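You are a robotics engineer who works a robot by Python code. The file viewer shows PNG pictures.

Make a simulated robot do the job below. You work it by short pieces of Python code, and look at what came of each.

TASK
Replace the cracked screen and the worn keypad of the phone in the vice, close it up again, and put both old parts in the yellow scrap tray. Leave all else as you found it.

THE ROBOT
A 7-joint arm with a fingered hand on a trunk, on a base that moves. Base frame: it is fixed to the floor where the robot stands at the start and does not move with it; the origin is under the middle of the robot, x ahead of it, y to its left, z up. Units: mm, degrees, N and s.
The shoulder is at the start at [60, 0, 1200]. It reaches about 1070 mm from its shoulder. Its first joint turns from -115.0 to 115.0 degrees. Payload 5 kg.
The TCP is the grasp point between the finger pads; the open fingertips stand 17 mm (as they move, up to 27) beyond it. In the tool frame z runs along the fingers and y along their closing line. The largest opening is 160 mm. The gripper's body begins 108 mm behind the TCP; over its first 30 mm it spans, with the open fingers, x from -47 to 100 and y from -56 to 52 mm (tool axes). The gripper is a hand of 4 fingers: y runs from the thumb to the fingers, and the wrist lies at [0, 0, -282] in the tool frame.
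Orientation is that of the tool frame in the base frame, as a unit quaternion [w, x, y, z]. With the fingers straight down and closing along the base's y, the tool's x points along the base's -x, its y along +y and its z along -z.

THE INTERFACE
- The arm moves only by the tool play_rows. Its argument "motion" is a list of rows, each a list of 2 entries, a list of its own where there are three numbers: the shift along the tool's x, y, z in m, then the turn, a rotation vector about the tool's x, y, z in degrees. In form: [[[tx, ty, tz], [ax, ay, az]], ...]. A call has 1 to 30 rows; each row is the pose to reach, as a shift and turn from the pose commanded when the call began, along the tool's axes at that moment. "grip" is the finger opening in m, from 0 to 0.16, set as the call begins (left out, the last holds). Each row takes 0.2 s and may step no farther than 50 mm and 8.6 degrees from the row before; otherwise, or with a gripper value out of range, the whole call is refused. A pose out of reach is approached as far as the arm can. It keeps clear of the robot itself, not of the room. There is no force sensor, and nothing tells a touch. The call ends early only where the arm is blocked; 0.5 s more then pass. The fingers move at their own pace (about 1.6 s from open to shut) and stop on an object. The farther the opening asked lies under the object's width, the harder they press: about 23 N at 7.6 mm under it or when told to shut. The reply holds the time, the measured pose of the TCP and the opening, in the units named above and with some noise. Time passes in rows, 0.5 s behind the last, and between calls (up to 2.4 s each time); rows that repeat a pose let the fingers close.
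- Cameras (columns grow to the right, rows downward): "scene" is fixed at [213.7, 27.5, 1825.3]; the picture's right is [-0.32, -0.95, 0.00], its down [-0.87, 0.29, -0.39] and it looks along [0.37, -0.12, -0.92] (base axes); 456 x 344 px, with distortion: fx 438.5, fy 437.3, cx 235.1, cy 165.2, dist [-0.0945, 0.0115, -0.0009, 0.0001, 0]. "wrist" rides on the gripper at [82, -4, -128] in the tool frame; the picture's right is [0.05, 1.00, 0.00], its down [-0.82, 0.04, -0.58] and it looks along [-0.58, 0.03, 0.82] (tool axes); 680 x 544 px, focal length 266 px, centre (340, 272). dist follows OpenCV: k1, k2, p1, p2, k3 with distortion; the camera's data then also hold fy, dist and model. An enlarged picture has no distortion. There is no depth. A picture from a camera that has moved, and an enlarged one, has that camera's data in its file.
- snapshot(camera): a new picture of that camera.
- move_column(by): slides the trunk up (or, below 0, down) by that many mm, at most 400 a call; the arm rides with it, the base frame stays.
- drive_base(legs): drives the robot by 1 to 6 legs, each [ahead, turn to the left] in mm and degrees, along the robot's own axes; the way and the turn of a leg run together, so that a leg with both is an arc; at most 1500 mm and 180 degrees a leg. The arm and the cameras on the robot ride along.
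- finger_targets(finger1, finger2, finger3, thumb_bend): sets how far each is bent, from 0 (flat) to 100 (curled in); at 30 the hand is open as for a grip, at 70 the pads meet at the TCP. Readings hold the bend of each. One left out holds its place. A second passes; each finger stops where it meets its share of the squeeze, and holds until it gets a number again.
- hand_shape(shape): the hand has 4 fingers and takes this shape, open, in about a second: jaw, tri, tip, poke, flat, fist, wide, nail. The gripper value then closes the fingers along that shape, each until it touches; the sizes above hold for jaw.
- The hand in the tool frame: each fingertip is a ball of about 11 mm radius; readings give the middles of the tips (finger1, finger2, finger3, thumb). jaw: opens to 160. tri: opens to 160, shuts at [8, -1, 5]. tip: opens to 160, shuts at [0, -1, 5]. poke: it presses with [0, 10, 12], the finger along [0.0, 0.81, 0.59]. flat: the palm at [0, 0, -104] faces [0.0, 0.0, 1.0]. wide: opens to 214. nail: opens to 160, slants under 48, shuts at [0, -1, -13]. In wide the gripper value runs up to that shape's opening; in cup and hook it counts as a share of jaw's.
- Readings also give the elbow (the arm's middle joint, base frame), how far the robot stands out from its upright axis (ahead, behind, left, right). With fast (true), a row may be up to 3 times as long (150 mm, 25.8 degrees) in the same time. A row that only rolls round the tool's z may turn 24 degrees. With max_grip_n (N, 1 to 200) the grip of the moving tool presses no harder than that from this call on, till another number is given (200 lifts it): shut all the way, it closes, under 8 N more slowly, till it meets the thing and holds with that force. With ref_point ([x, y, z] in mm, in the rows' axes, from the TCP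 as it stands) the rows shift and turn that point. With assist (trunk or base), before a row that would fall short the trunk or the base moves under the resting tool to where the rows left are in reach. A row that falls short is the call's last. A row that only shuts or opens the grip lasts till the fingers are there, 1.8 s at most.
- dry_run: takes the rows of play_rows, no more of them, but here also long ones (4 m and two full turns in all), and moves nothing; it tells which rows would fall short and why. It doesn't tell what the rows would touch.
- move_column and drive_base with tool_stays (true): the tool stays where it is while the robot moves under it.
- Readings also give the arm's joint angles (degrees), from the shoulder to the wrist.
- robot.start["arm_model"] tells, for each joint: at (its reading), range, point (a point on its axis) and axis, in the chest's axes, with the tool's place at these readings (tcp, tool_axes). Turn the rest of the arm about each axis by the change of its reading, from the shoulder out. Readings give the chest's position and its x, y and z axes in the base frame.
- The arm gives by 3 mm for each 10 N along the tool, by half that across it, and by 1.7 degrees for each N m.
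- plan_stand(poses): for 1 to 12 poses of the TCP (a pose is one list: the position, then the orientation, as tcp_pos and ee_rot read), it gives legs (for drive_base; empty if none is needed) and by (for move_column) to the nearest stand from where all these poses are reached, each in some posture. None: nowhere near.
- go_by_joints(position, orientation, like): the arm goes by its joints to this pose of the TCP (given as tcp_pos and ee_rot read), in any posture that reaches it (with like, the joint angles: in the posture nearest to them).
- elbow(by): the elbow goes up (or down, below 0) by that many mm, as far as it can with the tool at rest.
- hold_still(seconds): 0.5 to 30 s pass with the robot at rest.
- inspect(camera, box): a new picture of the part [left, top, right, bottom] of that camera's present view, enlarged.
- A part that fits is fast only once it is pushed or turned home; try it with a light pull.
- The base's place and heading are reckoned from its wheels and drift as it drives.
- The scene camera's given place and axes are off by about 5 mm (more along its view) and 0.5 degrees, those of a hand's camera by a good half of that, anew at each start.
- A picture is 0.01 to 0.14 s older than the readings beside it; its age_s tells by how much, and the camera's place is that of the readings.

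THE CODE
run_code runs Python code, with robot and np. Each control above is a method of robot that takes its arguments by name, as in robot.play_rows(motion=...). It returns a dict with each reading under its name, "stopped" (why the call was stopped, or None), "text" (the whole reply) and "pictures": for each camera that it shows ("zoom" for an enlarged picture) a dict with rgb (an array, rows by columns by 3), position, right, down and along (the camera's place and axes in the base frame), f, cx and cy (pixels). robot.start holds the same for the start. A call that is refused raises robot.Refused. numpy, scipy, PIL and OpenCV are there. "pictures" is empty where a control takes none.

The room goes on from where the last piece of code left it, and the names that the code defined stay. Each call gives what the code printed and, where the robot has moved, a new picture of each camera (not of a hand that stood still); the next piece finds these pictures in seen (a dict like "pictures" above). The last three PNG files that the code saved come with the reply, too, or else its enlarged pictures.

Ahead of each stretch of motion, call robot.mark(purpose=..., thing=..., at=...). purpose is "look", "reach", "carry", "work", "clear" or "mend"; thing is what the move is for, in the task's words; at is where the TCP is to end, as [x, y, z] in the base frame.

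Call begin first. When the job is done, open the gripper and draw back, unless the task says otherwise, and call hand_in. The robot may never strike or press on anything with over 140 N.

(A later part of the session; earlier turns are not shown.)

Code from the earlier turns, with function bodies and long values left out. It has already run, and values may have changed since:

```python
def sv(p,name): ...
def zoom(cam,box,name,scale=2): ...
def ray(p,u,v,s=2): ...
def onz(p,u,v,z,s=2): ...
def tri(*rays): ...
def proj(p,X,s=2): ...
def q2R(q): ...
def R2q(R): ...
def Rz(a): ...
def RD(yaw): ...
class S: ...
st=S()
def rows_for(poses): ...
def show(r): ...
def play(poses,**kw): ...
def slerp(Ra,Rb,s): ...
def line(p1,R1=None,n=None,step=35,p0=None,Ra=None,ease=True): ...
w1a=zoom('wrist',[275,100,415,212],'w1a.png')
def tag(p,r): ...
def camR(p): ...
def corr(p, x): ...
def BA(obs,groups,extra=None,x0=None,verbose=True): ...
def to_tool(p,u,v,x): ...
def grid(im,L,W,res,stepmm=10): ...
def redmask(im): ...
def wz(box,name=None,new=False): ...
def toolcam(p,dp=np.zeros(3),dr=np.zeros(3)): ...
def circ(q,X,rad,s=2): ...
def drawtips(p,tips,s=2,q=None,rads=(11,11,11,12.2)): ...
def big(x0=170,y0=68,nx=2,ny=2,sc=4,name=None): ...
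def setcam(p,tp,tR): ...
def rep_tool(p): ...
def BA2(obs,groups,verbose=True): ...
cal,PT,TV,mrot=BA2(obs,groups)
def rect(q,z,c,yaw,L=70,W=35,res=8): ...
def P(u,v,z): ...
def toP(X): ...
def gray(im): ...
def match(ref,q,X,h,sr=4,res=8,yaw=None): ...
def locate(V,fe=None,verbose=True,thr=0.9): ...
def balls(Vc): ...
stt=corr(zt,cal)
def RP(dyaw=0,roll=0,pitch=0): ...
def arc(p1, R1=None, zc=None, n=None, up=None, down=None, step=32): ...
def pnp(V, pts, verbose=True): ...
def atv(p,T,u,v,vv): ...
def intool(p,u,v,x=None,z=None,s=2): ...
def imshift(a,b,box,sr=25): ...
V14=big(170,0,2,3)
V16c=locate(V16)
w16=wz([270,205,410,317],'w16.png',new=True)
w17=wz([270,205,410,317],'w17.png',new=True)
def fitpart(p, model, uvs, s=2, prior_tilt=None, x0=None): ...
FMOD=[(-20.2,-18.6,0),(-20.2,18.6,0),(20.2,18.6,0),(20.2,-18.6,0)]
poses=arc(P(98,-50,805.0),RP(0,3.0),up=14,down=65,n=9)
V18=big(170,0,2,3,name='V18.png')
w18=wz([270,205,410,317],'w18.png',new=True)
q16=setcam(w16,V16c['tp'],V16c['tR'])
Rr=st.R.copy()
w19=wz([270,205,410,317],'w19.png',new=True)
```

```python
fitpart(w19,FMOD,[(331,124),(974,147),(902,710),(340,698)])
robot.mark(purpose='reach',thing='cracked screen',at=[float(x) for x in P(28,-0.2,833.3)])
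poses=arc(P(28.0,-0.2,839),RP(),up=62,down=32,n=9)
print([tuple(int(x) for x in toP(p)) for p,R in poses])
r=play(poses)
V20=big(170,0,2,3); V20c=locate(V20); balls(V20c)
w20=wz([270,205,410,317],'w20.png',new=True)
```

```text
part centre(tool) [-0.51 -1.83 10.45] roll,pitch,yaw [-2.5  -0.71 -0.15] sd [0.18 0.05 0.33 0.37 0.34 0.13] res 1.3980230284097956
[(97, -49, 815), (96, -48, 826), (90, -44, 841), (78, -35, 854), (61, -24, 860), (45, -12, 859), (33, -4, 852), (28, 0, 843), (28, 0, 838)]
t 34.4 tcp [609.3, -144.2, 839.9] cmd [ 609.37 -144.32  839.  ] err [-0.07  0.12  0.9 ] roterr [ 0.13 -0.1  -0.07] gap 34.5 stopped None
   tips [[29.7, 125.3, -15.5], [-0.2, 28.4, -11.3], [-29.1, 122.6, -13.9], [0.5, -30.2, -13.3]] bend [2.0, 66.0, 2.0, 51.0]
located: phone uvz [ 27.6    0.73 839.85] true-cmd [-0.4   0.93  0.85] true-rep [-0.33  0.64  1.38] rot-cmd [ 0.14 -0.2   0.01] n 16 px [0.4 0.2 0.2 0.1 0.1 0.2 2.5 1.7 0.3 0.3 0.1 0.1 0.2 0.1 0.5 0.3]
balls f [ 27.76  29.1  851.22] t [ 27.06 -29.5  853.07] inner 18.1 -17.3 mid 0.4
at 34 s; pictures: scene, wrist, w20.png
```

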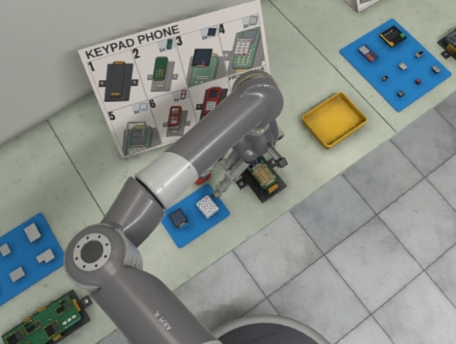

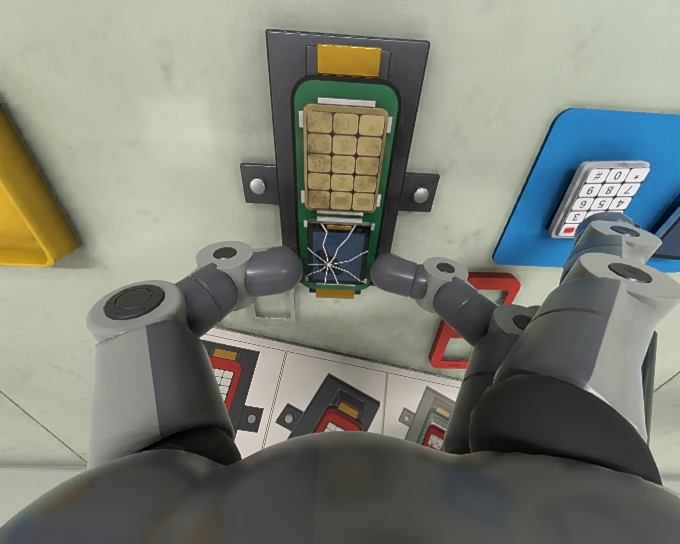

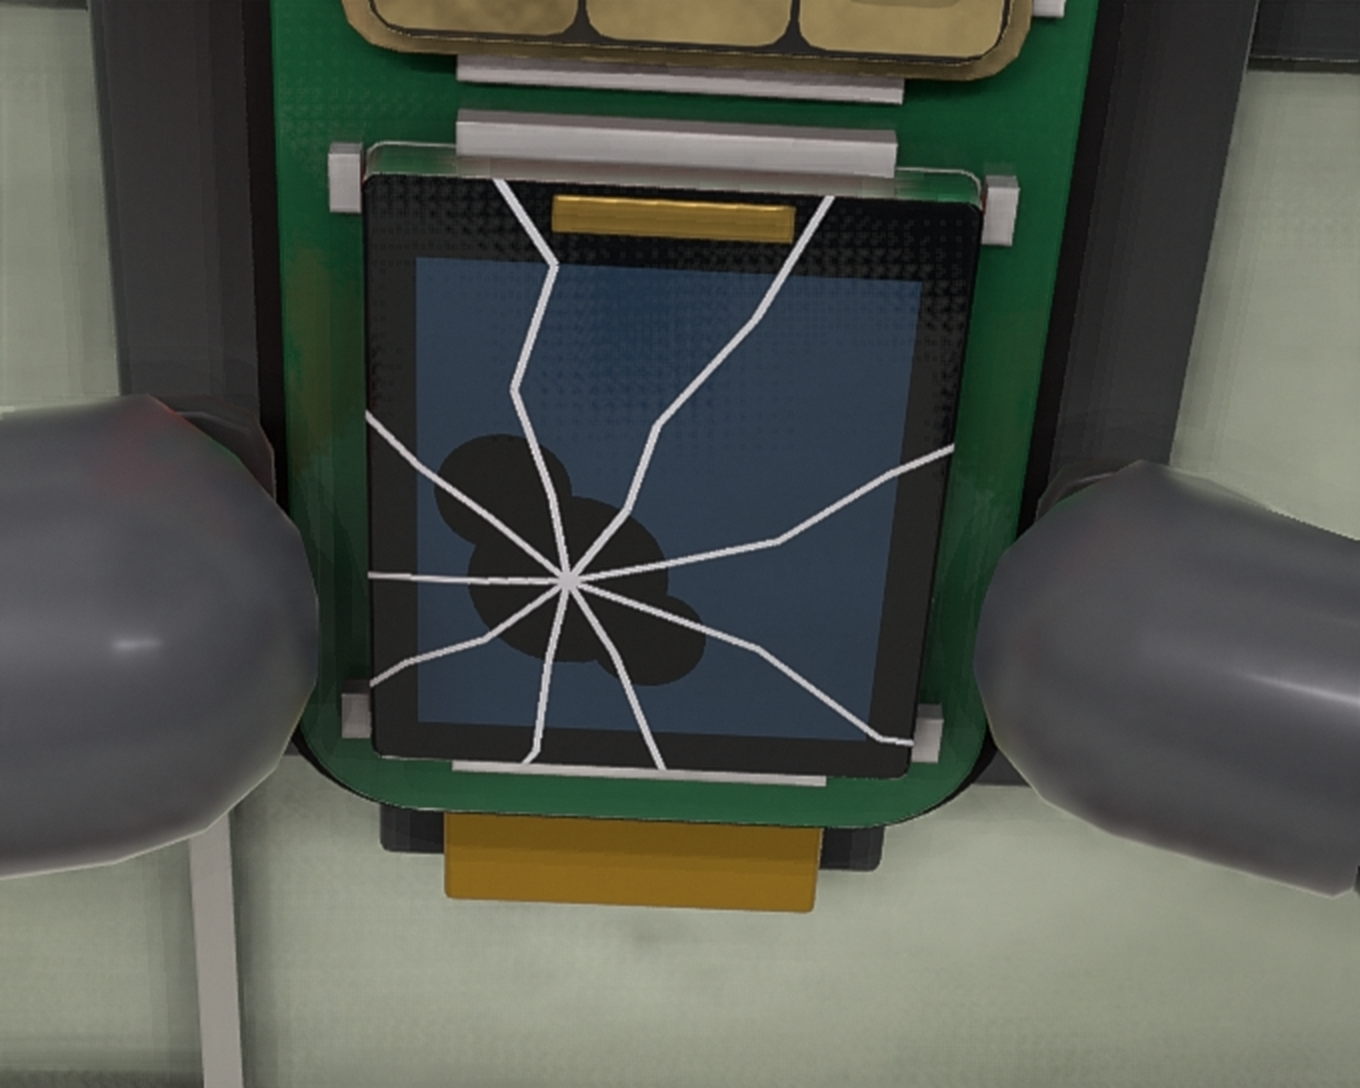

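```python
r=play(line(P(27.6,-0.1,833.3),RP(),n=3),grip=0.031)
V21=big(170,0,2,3); V21c=locate(V21); balls(V21c)
w21=wz([270,205,410,317],'w21.png',new=True)
print('thumb',imshift(V14,V21,(300,1020,480,1150)),'finger',imshift(V14,V21,(850,1050,1020,1170)))
```

```text
t 35.5 tcp [608.4, -143.6, 834.1] cmd [ 608.96 -144.34  833.3 ] err [-0.56  0.74  0.8 ] roterr [ 0.13 -0.1  -0.07] gap 30.2 stopped None
   tips [[30.1, 123.3, -13.0], [-0.1, 24.9, -12.1], [-29.8, 121.6, -12.3], [0.2, -27.9, -13.7]] bend [2.0, 68.0, 4.0, 53.0]
located: phone uvz [ 26.58   1.17 833.61] true-cmd [-1.02  1.27  0.31] true-rep [-1.8  -0.18 -1.18] rot-cmd [ 0.14 -0.18 -0.01] n 16 px [0.4 0.5 0.1 0.1 0.1 0.3 2.2 1.6 0.5 0.5 0.2 0.1 0.4 0.2 0.8 0.6]
balls f [ 26.65  26.04 845.77] t [ 26.34 -26.76 847.24] inner 15.04 -14.56 mid 0.24
thumb (21.9, -0.5, 0.96) finger (-19.1, -1.8, 0.99)
at 35 s; pictures: scene, wrist, w21.png
```

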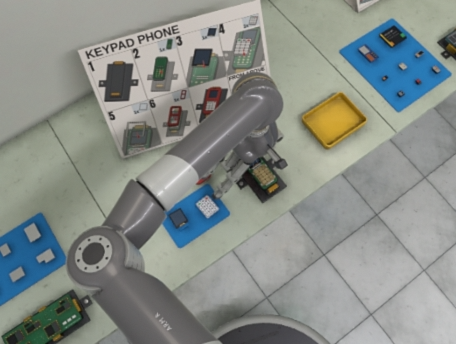

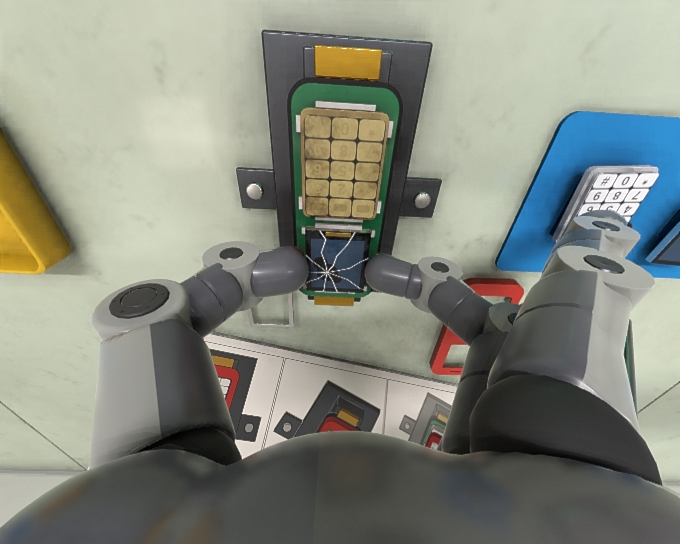

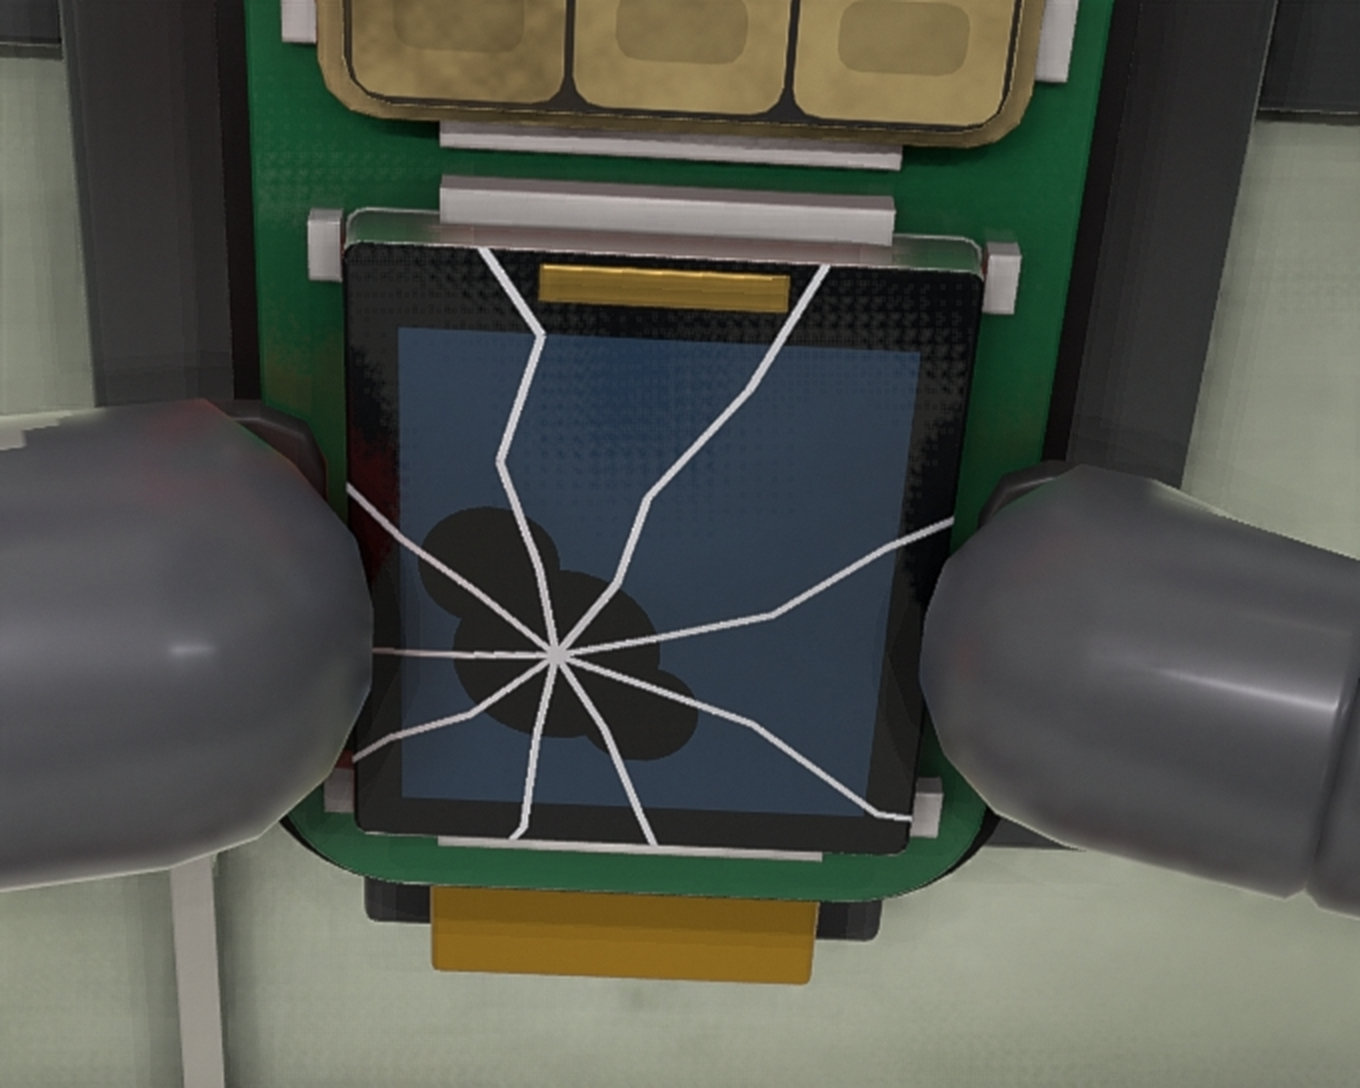

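```python
robot.mark(purpose='work',thing='cracked screen',at=[float(x) for x in P(27.6,-0.1,847)])
r=play([(st.p,st.R)]*2,grip=0.016,max_grip_n=12)
w22=wz([270,205,410,317],'w22.png',new=True)
r=play([(P(27.8,-0.2,z),RP()) for z in (835,837,839.5,843,847)])
V23=big(170,0,2,3); V23c=locate(V23); balls(V23c)
w23=wz([270,205,410,317],'w23.png',new=True)
```

```text
t 36.4 tcp [608.2, -143.4, 833.9] cmd [ 608.96 -144.34  833.3 ] err [-0.76  0.94  0.6 ] roterr [ 0.13 -0.1  -0.07] gap 26.4 stopped None
   tips [[30.1, 117.7, -8.4], [0.0, 22.9, -12.6], [-30.0, 119.3, -9.7], [-0.1, -26.1, -14.0]] bend [7.0, 70.0, 7.0, 53.0]
t 37.9 tcp [610.5, -145.2, 848.4] cmd [ 609.18 -144.38  847.  ] err [ 1.32 -0.82  1.4 ] roterr [ 0.13 -0.1  -0.07] gap 23.9 stopped None
   tips [[30.6, 96.1, 3.4], [-0.4, 23.4, -11.1], [-30.2, 94.1, 4.3], [-0.2, -25.7, -12.2]] bend [26.0, 69.0, 27.0, 54.0]
located: phone uvz [ 27.94   0.3  847.93] true-cmd [0.14 0.5  0.93] true-rep [ 0.29  0.46 -0.41] rot-cmd [ 0.15 -0.17  0.  ] n 16 px [0.4 0.1 0.  0.2 0.2 0.2 2.6 1.7 0.2 0.2 0.  0.1 0.1 0.1 0.3 0.1]
balls f [ 28.31  23.67 859.09] t [ 28.1  -25.43 860.06] inner 12.67 -13.23 mid -0.28
at 38 s; pictures: scene, wrist, w22.png, w23.png
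```

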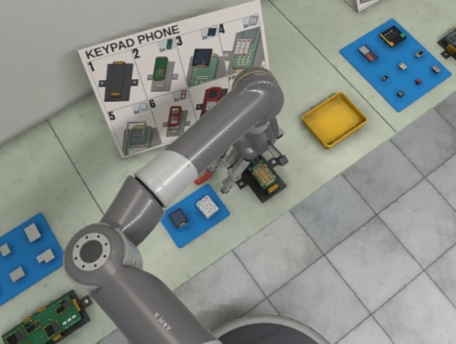

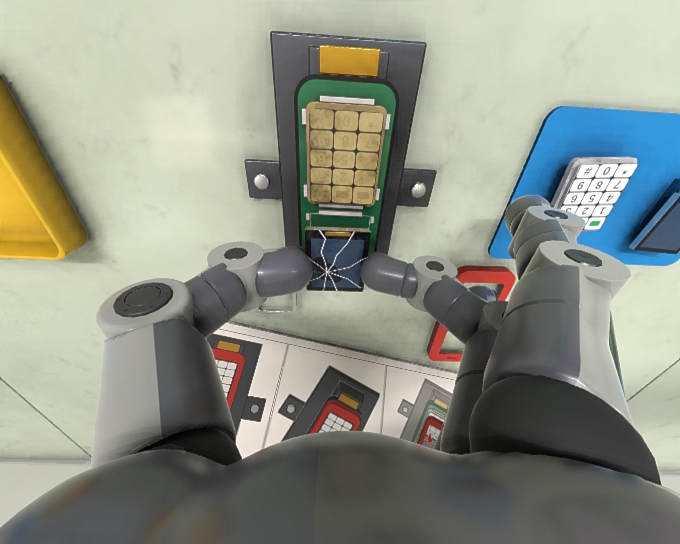

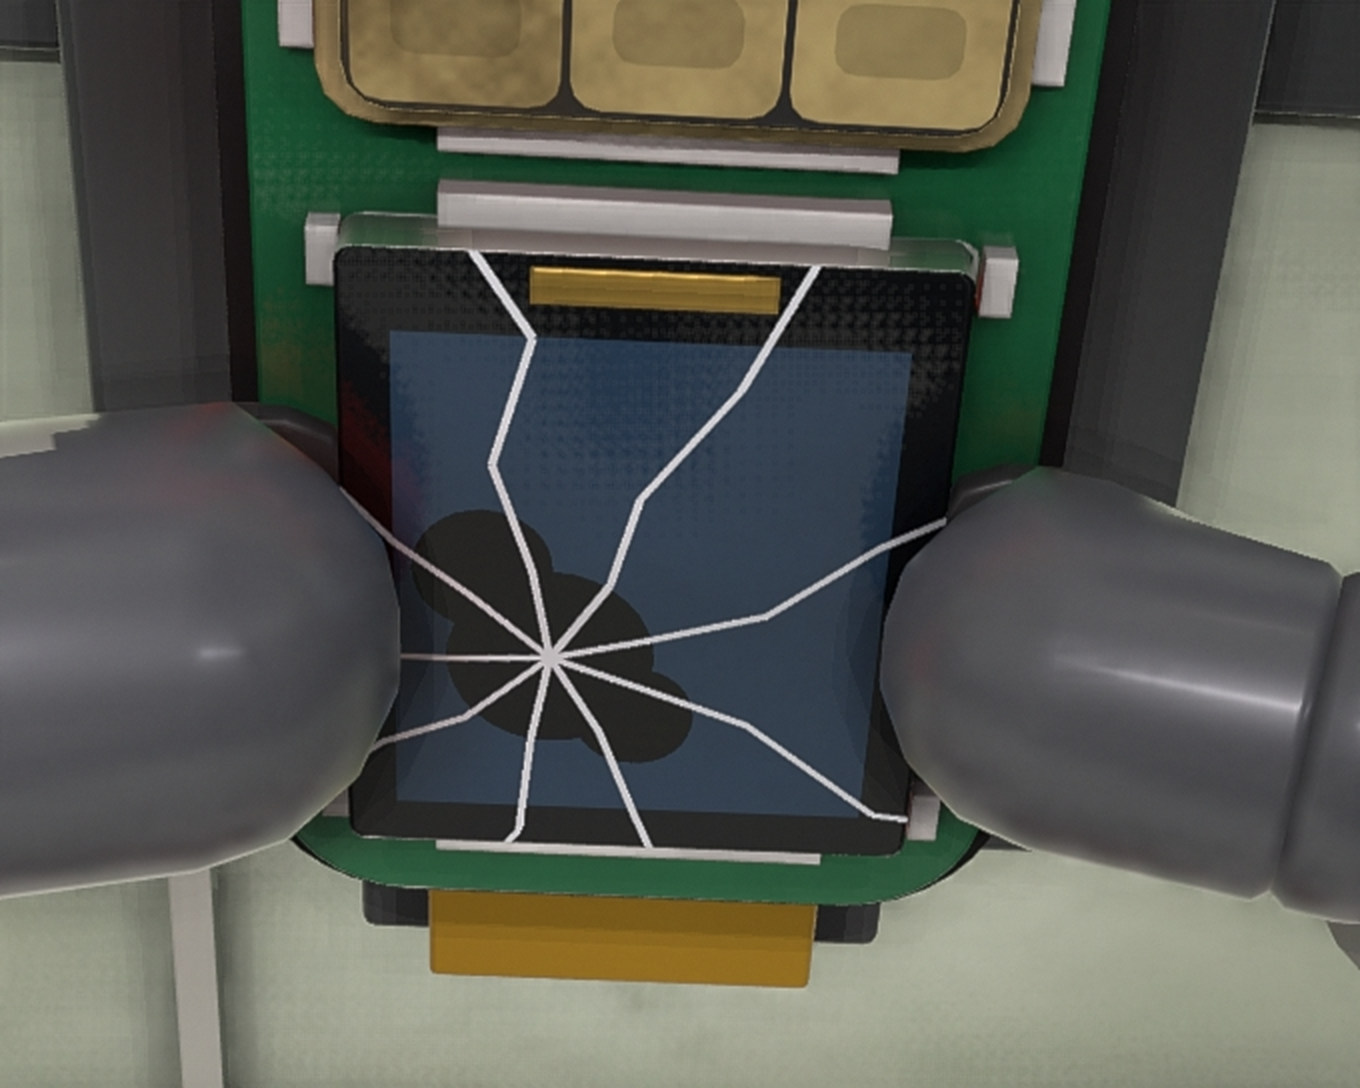

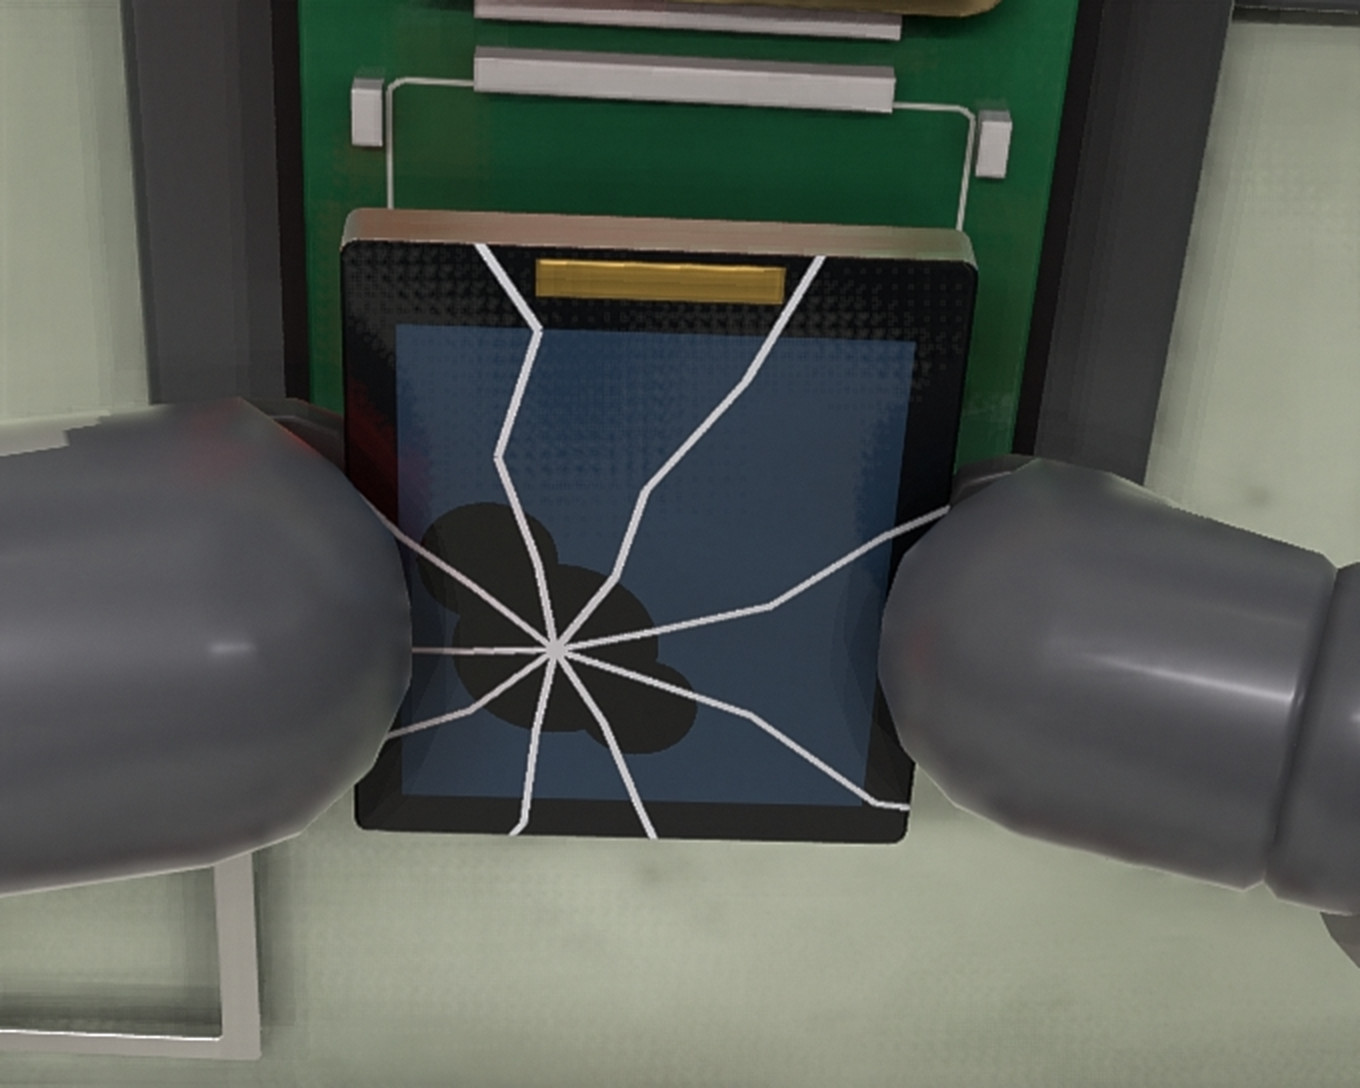

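```python
pw=seen['wrist']
print('thumb DIP',intool(pw,235,254,14.5,s=1),'rim pts',intool(pw,207,259,14,s=1),intool(pw,232,242,14,s=1))
print('thumb PIP',intool(pw,139,299,17,s=1),intool(pw,97,318,17,s=1),intool(pw,140,277,17,s=1))
print('f2 DIP',intool(pw,433,266,12,s=1),intool(pw,456,272,12,s=1),intool(pw,432,255,12,s=1))
print('f1 DIP',intool(pw,558,215,42,s=1),'PIP',intool(pw,577,258,43,s=1))
V1c=setcam(w1a,*TV[1])
print('tray floor/bench check', toP(onz(stt,128,316,825)), toP(onz(stt,125,365,800)))
```

```text
thumb DIP [ 14.5  -48.75 -22.68] rim pts [ 14.   -59.83 -27.17] [ 14.   -54.07 -10.84]
thumb PIP [ 17.   -69.7  -58.45] [ 17.   -76.88 -67.98] [ 17.   -76.72 -46.16]
f2 DIP [ 12.    45.14 -21.22] [ 12.   54.9 -25.5] [ 12.    47.62 -10.84]
f1 DIP [ 42.    89.09 -24.21] PIP [ 43.    68.98 -61.05]
tray floor/bench check [  53.25 -183.    825.  ] [  50.72 -184.39  800.  ]
at 38 s; pictures: none, as the robot has not moved
```

```python
robot.mark(purpose='carry',thing='cracked screen',at=[float(x) for x in P(22,-243,812)])
poses=arc(P(22,-243,812),RP(0,5),up=42,down=85)
print([tuple(int(x) for x in toP(p)) for p,R in poses])
print(robot.dry_run(motion=rows_for(poses))['text'])
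```

```text
[(27, 0, 851), (27, -8, 859), (27, -24, 867), (26, -46, 872), (26, -72, 876), (25, -100, 877), (24, -130, 876), (23, -160, 872), (23, -188, 865), (22, -212, 855), (22, -230, 841), (22, -240, 827), (22, -242, 816), (22, -243, 811)]
every row is in reach
fingertips at the last pose, as now bent (base frame): [[617.0, -296.0, 817.0], [667.0, -358.0, 825.0], [675.0, -280.0, 817.0], [681.0, -405.0, 823.0]]
at 38 s; pictures: scene, wrist
```

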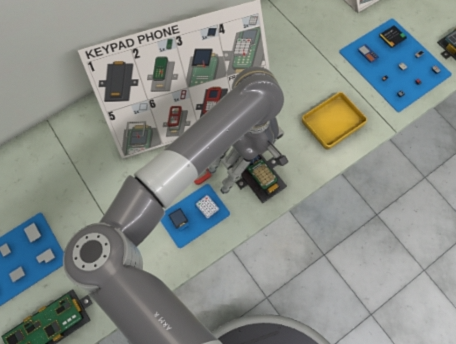

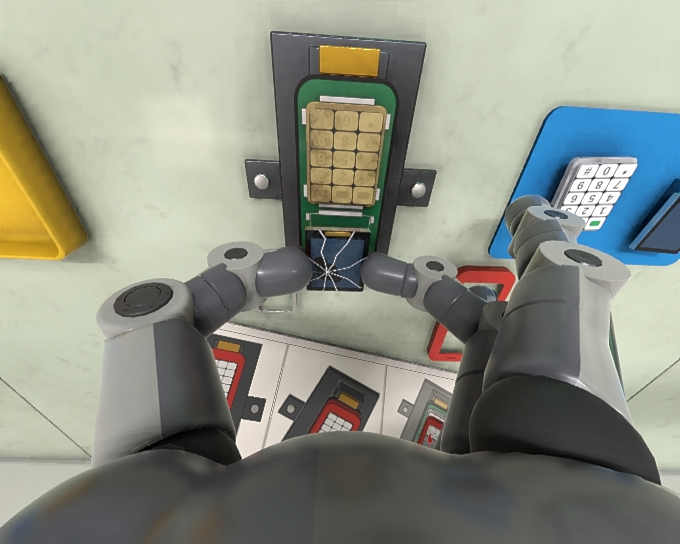

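```python
r=play(arc(P(22,-243,828),RP(0,5),up=42,down=65))
pw=robot.snapshot(camera='wrist')['pictures']['wrist']
wt=wz([150,60,500,340],'wt.png',new=True)
```

```text
t 40.9 tcp [673.4, -379.0, 827.8] cmd [ 673.6  -378.55  828.  ] err [-0.2  -0.45 -0.2 ] roterr [-0.16  0.16  0.18] gap 23.9 stopped None
   tips [[30.0, 95.0, 3.8], [-0.4, 23.4, -11.1], [-30.2, 94.1, 4.3], [-0.2, -25.7, -12.2]] bend [27.0, 69.0, 27.0, 54.0]
at 41 s; pictures: scene, wrist, wt.png
```

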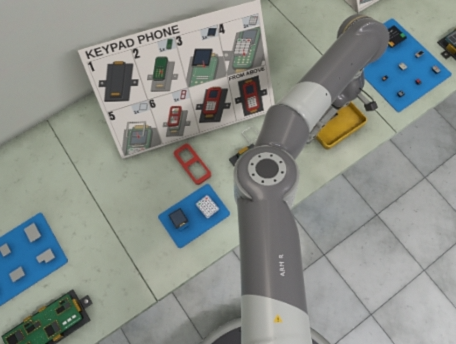

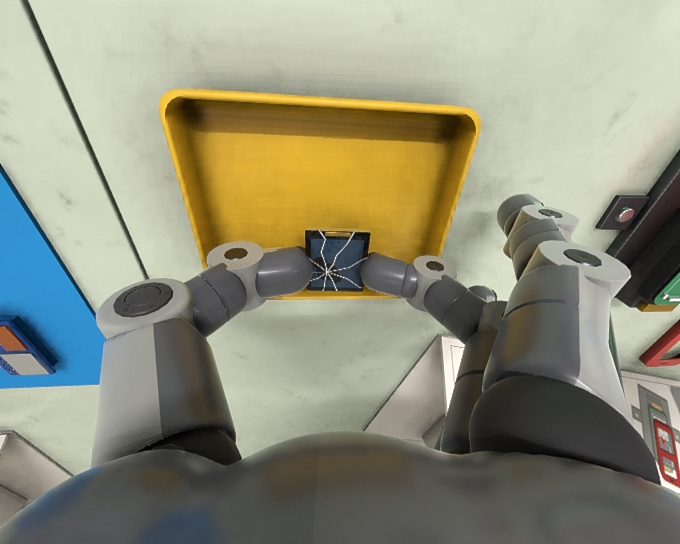

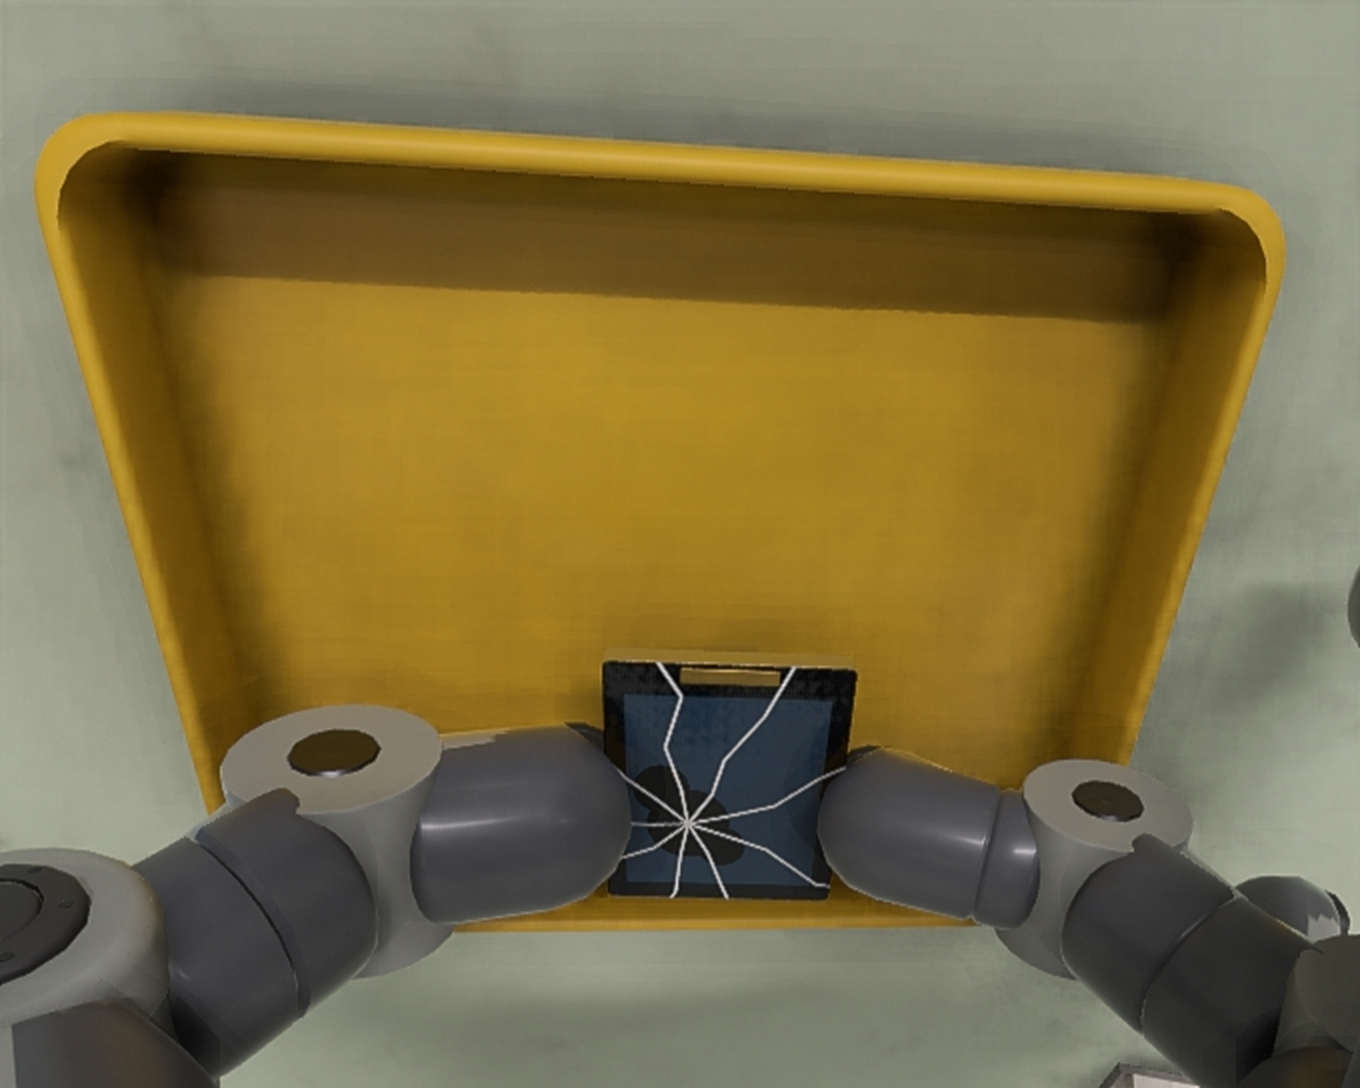

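```python
qt=setcam(wt,*rep_tool(wt))
rim=[toP(onz(qt,*uv,824.5)) for uv in [(212,770),(1130,740),(700,922),(700,172)]]; print(rim)
vm=(rim[0][1]+rim[1][1])/2; print(vm)
assert -320<rim[0][1]<-312 and -190<rim[1][1]<-180 and rim[2][0]>46
r=play(line(P(21,-243.5,809.5),n=4))
robot.mark(purpose='clear',thing='cracked screen',at=[float(x) for x in P(21,-243.5,835)])
Rr=st.R.copy()
r=play([(P(21,-243.5,z),Rr) for z in (809.5,810,814,823,835)],grip=0.033)
wt2=wz([150,60,500,340],'wt2.png',new=True)
```

```text
[array([  23.29, -319.25,  824.5 ]), array([  17.14, -183.21,  824.5 ]), array([  52.83, -248.01,  824.5 ]), array([ -53.16, -251.92,  824.5 ])]
-251.23040013419975
t 42.2 tcp [672.1, -380.1, 810.5] cmd [ 672.78 -379.32  809.5 ] err [-0.68 -0.78  1.  ] roterr [-0.16  0.17  0.07] gap 23.9 stopped None
   tips [[30.0, 95.0, 3.8], [-0.4, 23.4, -11.1], [-30.2, 94.1, 4.3], [-0.2, -25.7, -12.2]] bend [27.0, 69.0, 27.0, 54.0]
t 44.3 tcp [674.5, -380.2, 833.4] cmd [ 672.78 -379.32  835.  ] err [ 1.72 -0.88 -1.6 ] roterr [-0.27  0.15  0.07] gap 31.9 stopped None
   tips [[30.5, 123.3, -12.9], [0.0, 26.7, -10.9], [-29.7, 125.2, -15.3], [-0.2, -29.9, -14.2]] bend [2.0, 67.0, 1.0, 52.0]
at 44 s; pictures: scene, wrist, wt2.png
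```

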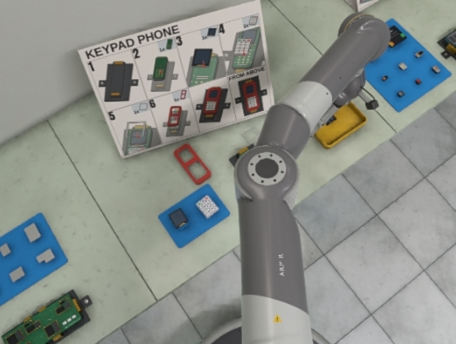

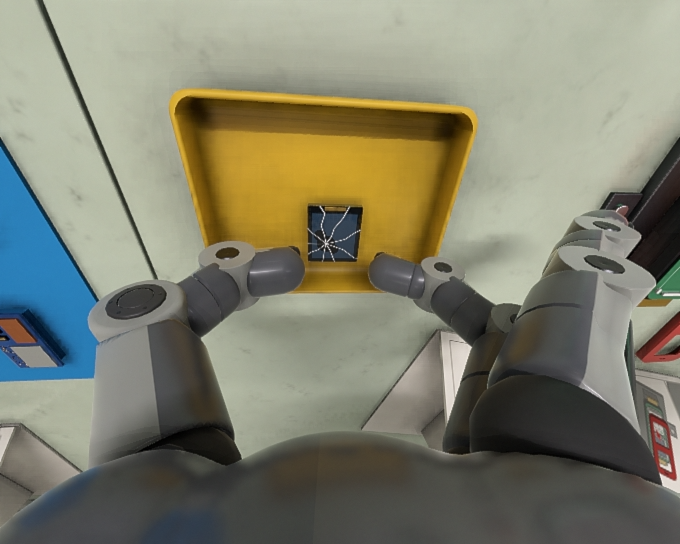

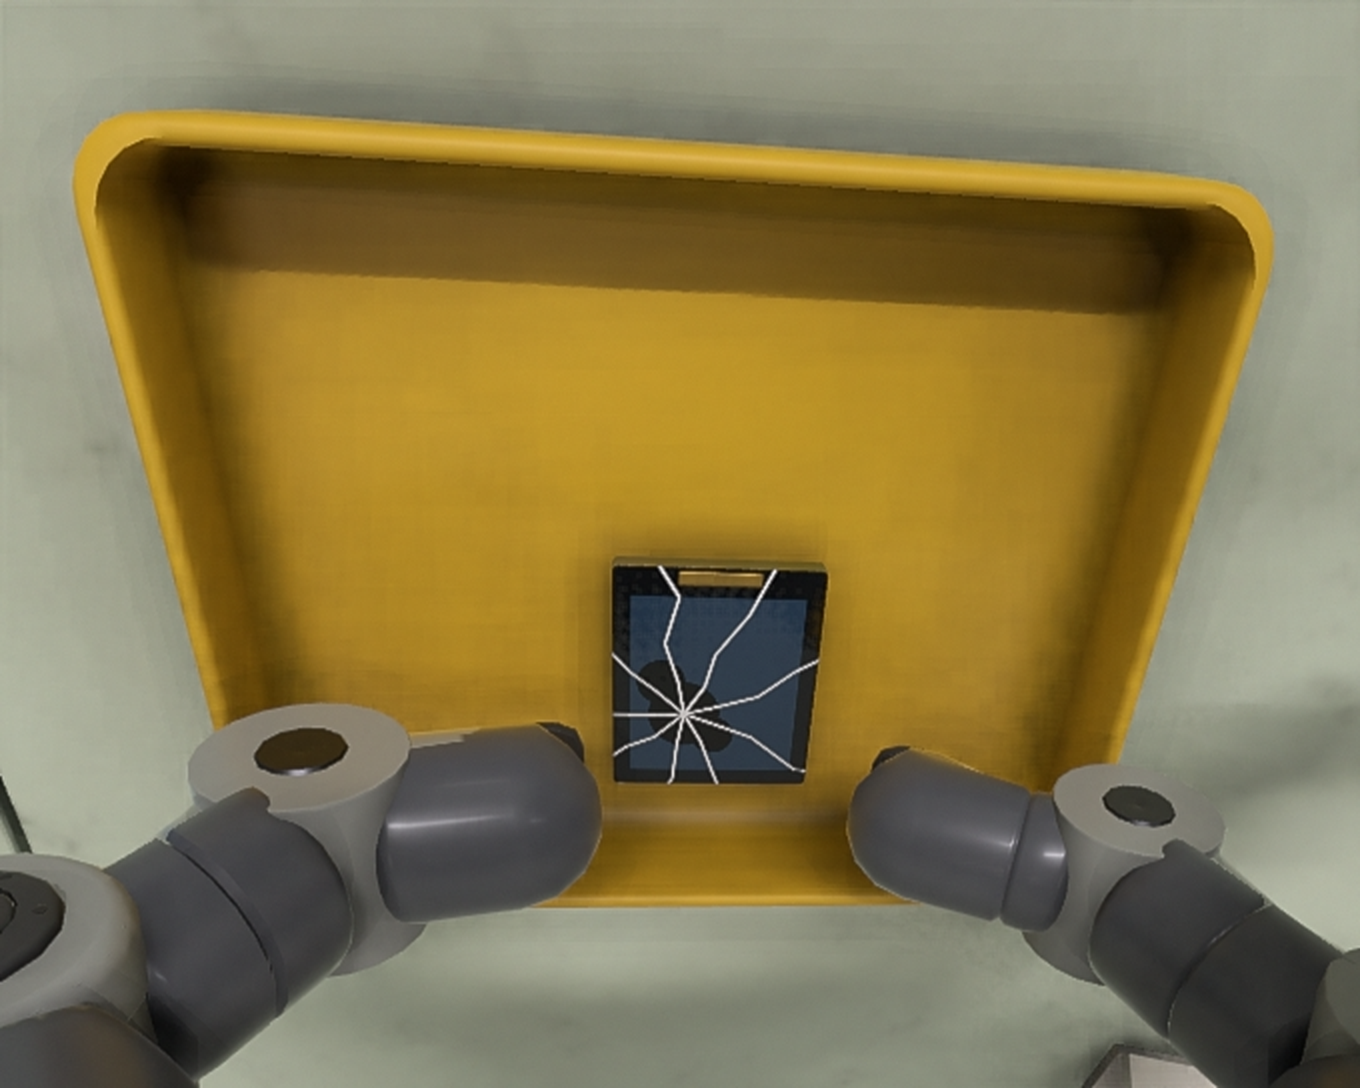

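```python
robot.mark(purpose='reach',thing='worn keypad',at=[float(x) for x in P(-22.6,-0.2,834.2)])
poses=arc(P(-22.6,-0.2,845),RP(),up=50,down=40)
print([tuple(int(x) for x in toP(p)) for p,R in poses])
r=play(poses,grip=0.039)
V24=big(170,0,2,3,name='V24.png'); V24c=locate(V24); balls(V24c)
w24=wz([270,195,410,307],'w24.png',new=True)
```

```text
[(20, -242, 839), (19, -235, 849), (16, -219, 858), (12, -196, 865), (7, -168, 870), (2, -139, 873), (-3, -108, 873), (-8, -78, 872), (-13, -51, 869), (-17, -27, 864), (-20, -10, 857), (-22, -1, 849), (-22, 0, 844)]
t 47.3 tcp [560.1, -159.6, 845.4] cmd [ 560.92 -158.9   845.  ] err [-0.82 -0.7   0.4 ] roterr [0.21 0.15 0.05] gap 37.2 stopped None
   tips [[30.5, 123.3, -12.9], [-0.1, 30.1, -10.9], [-29.7, 125.2, -15.3], [0.4, -32.4, -14.1]] bend [2.0, 65.0, 1.0, 50.0]
located: phone uvz [-22.72   0.4  845.35] true-cmd [-0.12  0.6   0.35] true-rep [-0.39  1.84 -0.27] rot-cmd [ 0.17 -0.06  0.01] n 9 px [0.1 0.6 0.7 1.3 0.1 4.7 5.1 2.4 0.2]
balls f [-22.64  30.47 856.34] t [-23.13 -32.04 859.35] inner 19.47 -19.84 mid -0.19
at 47 s; pictures: scene, wrist, V24.png, w24.png
```

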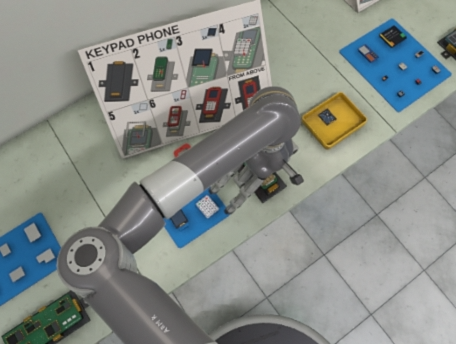

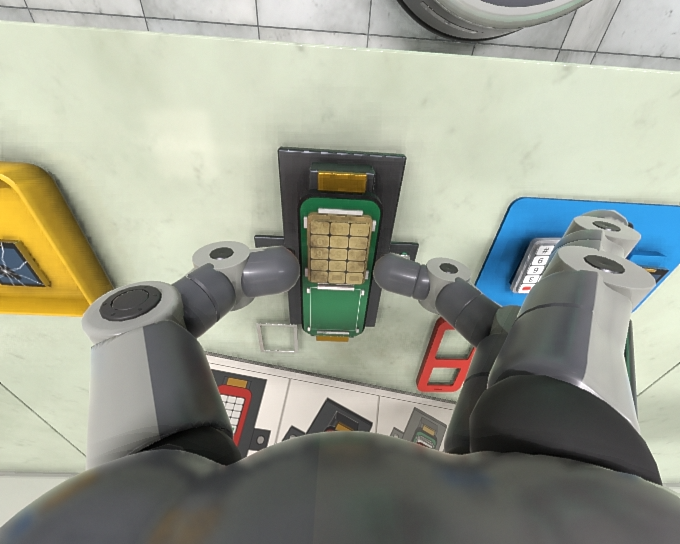

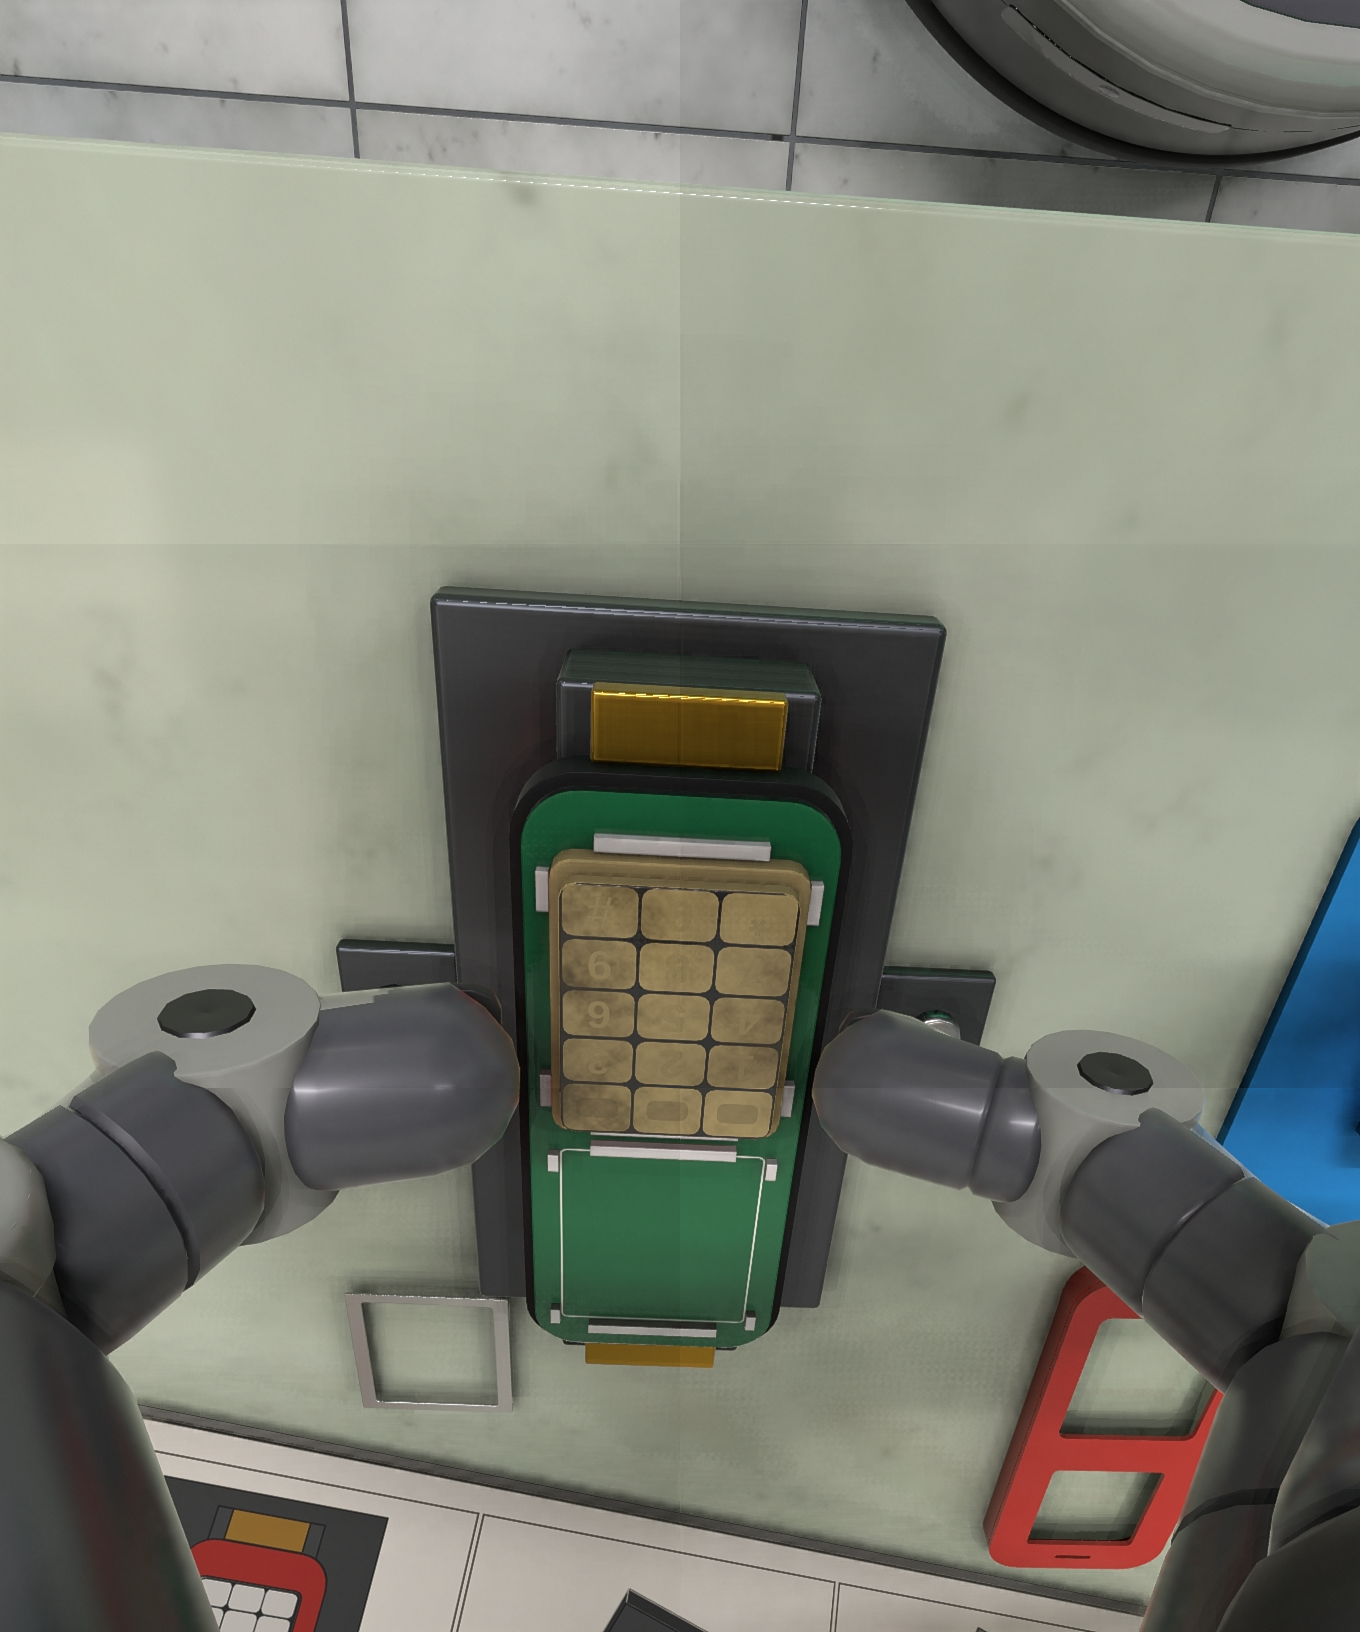

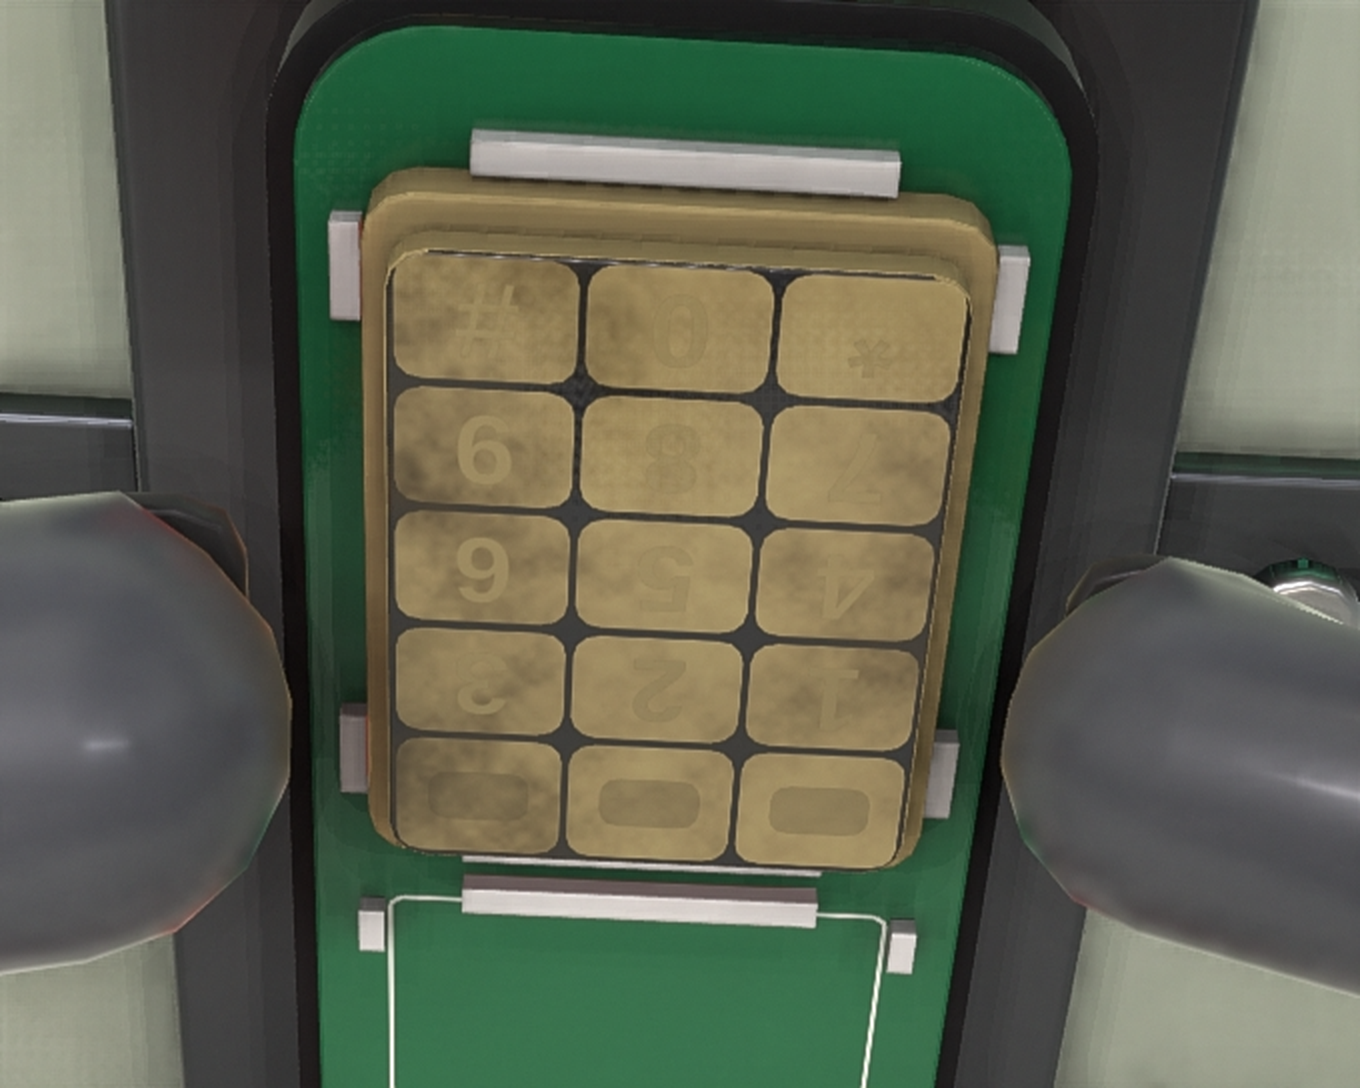

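```python
r=play(line(P(-22.4,-0.2,834.1),RP(),n=4),grip=0.036)
V25=big(170,0,2,3); V25c=locate(V25); balls(V25c)
w25=wz([270,195,410,307],'w25.png',new=True)
```

```text
t 48.5 tcp [561.1, -159.6, 835.1] cmd [ 561.11 -158.85  834.1 ] err [-0.01 -0.75  1.  ] roterr [0.21 0.15 0.16] gap 37.2 stopped None
   tips [[30.5, 123.3, -12.9], [0.4, 28.5, -12.1], [-29.7, 125.2, -15.3], [0.0, -30.8, -14.1]] bend [2.0, 66.0, 1.0, 51.0]
located: phone uvz [-23.02  -0.04 834.63] true-cmd [-0.62  0.16  0.53] true-rep [ 0.45  0.84 -0.75] rot-cmd [ 0.2  -0.01  0.04] n 7 px [0.2 0.6 0.8 2.  5.4 5.8 3. ]
balls f [-23.45  28.42 846.83] t [-23.   -30.89 848.62] inner 17.42 -18.69 mid -0.63
at 48 s; pictures: scene, wrist, w25.png
```

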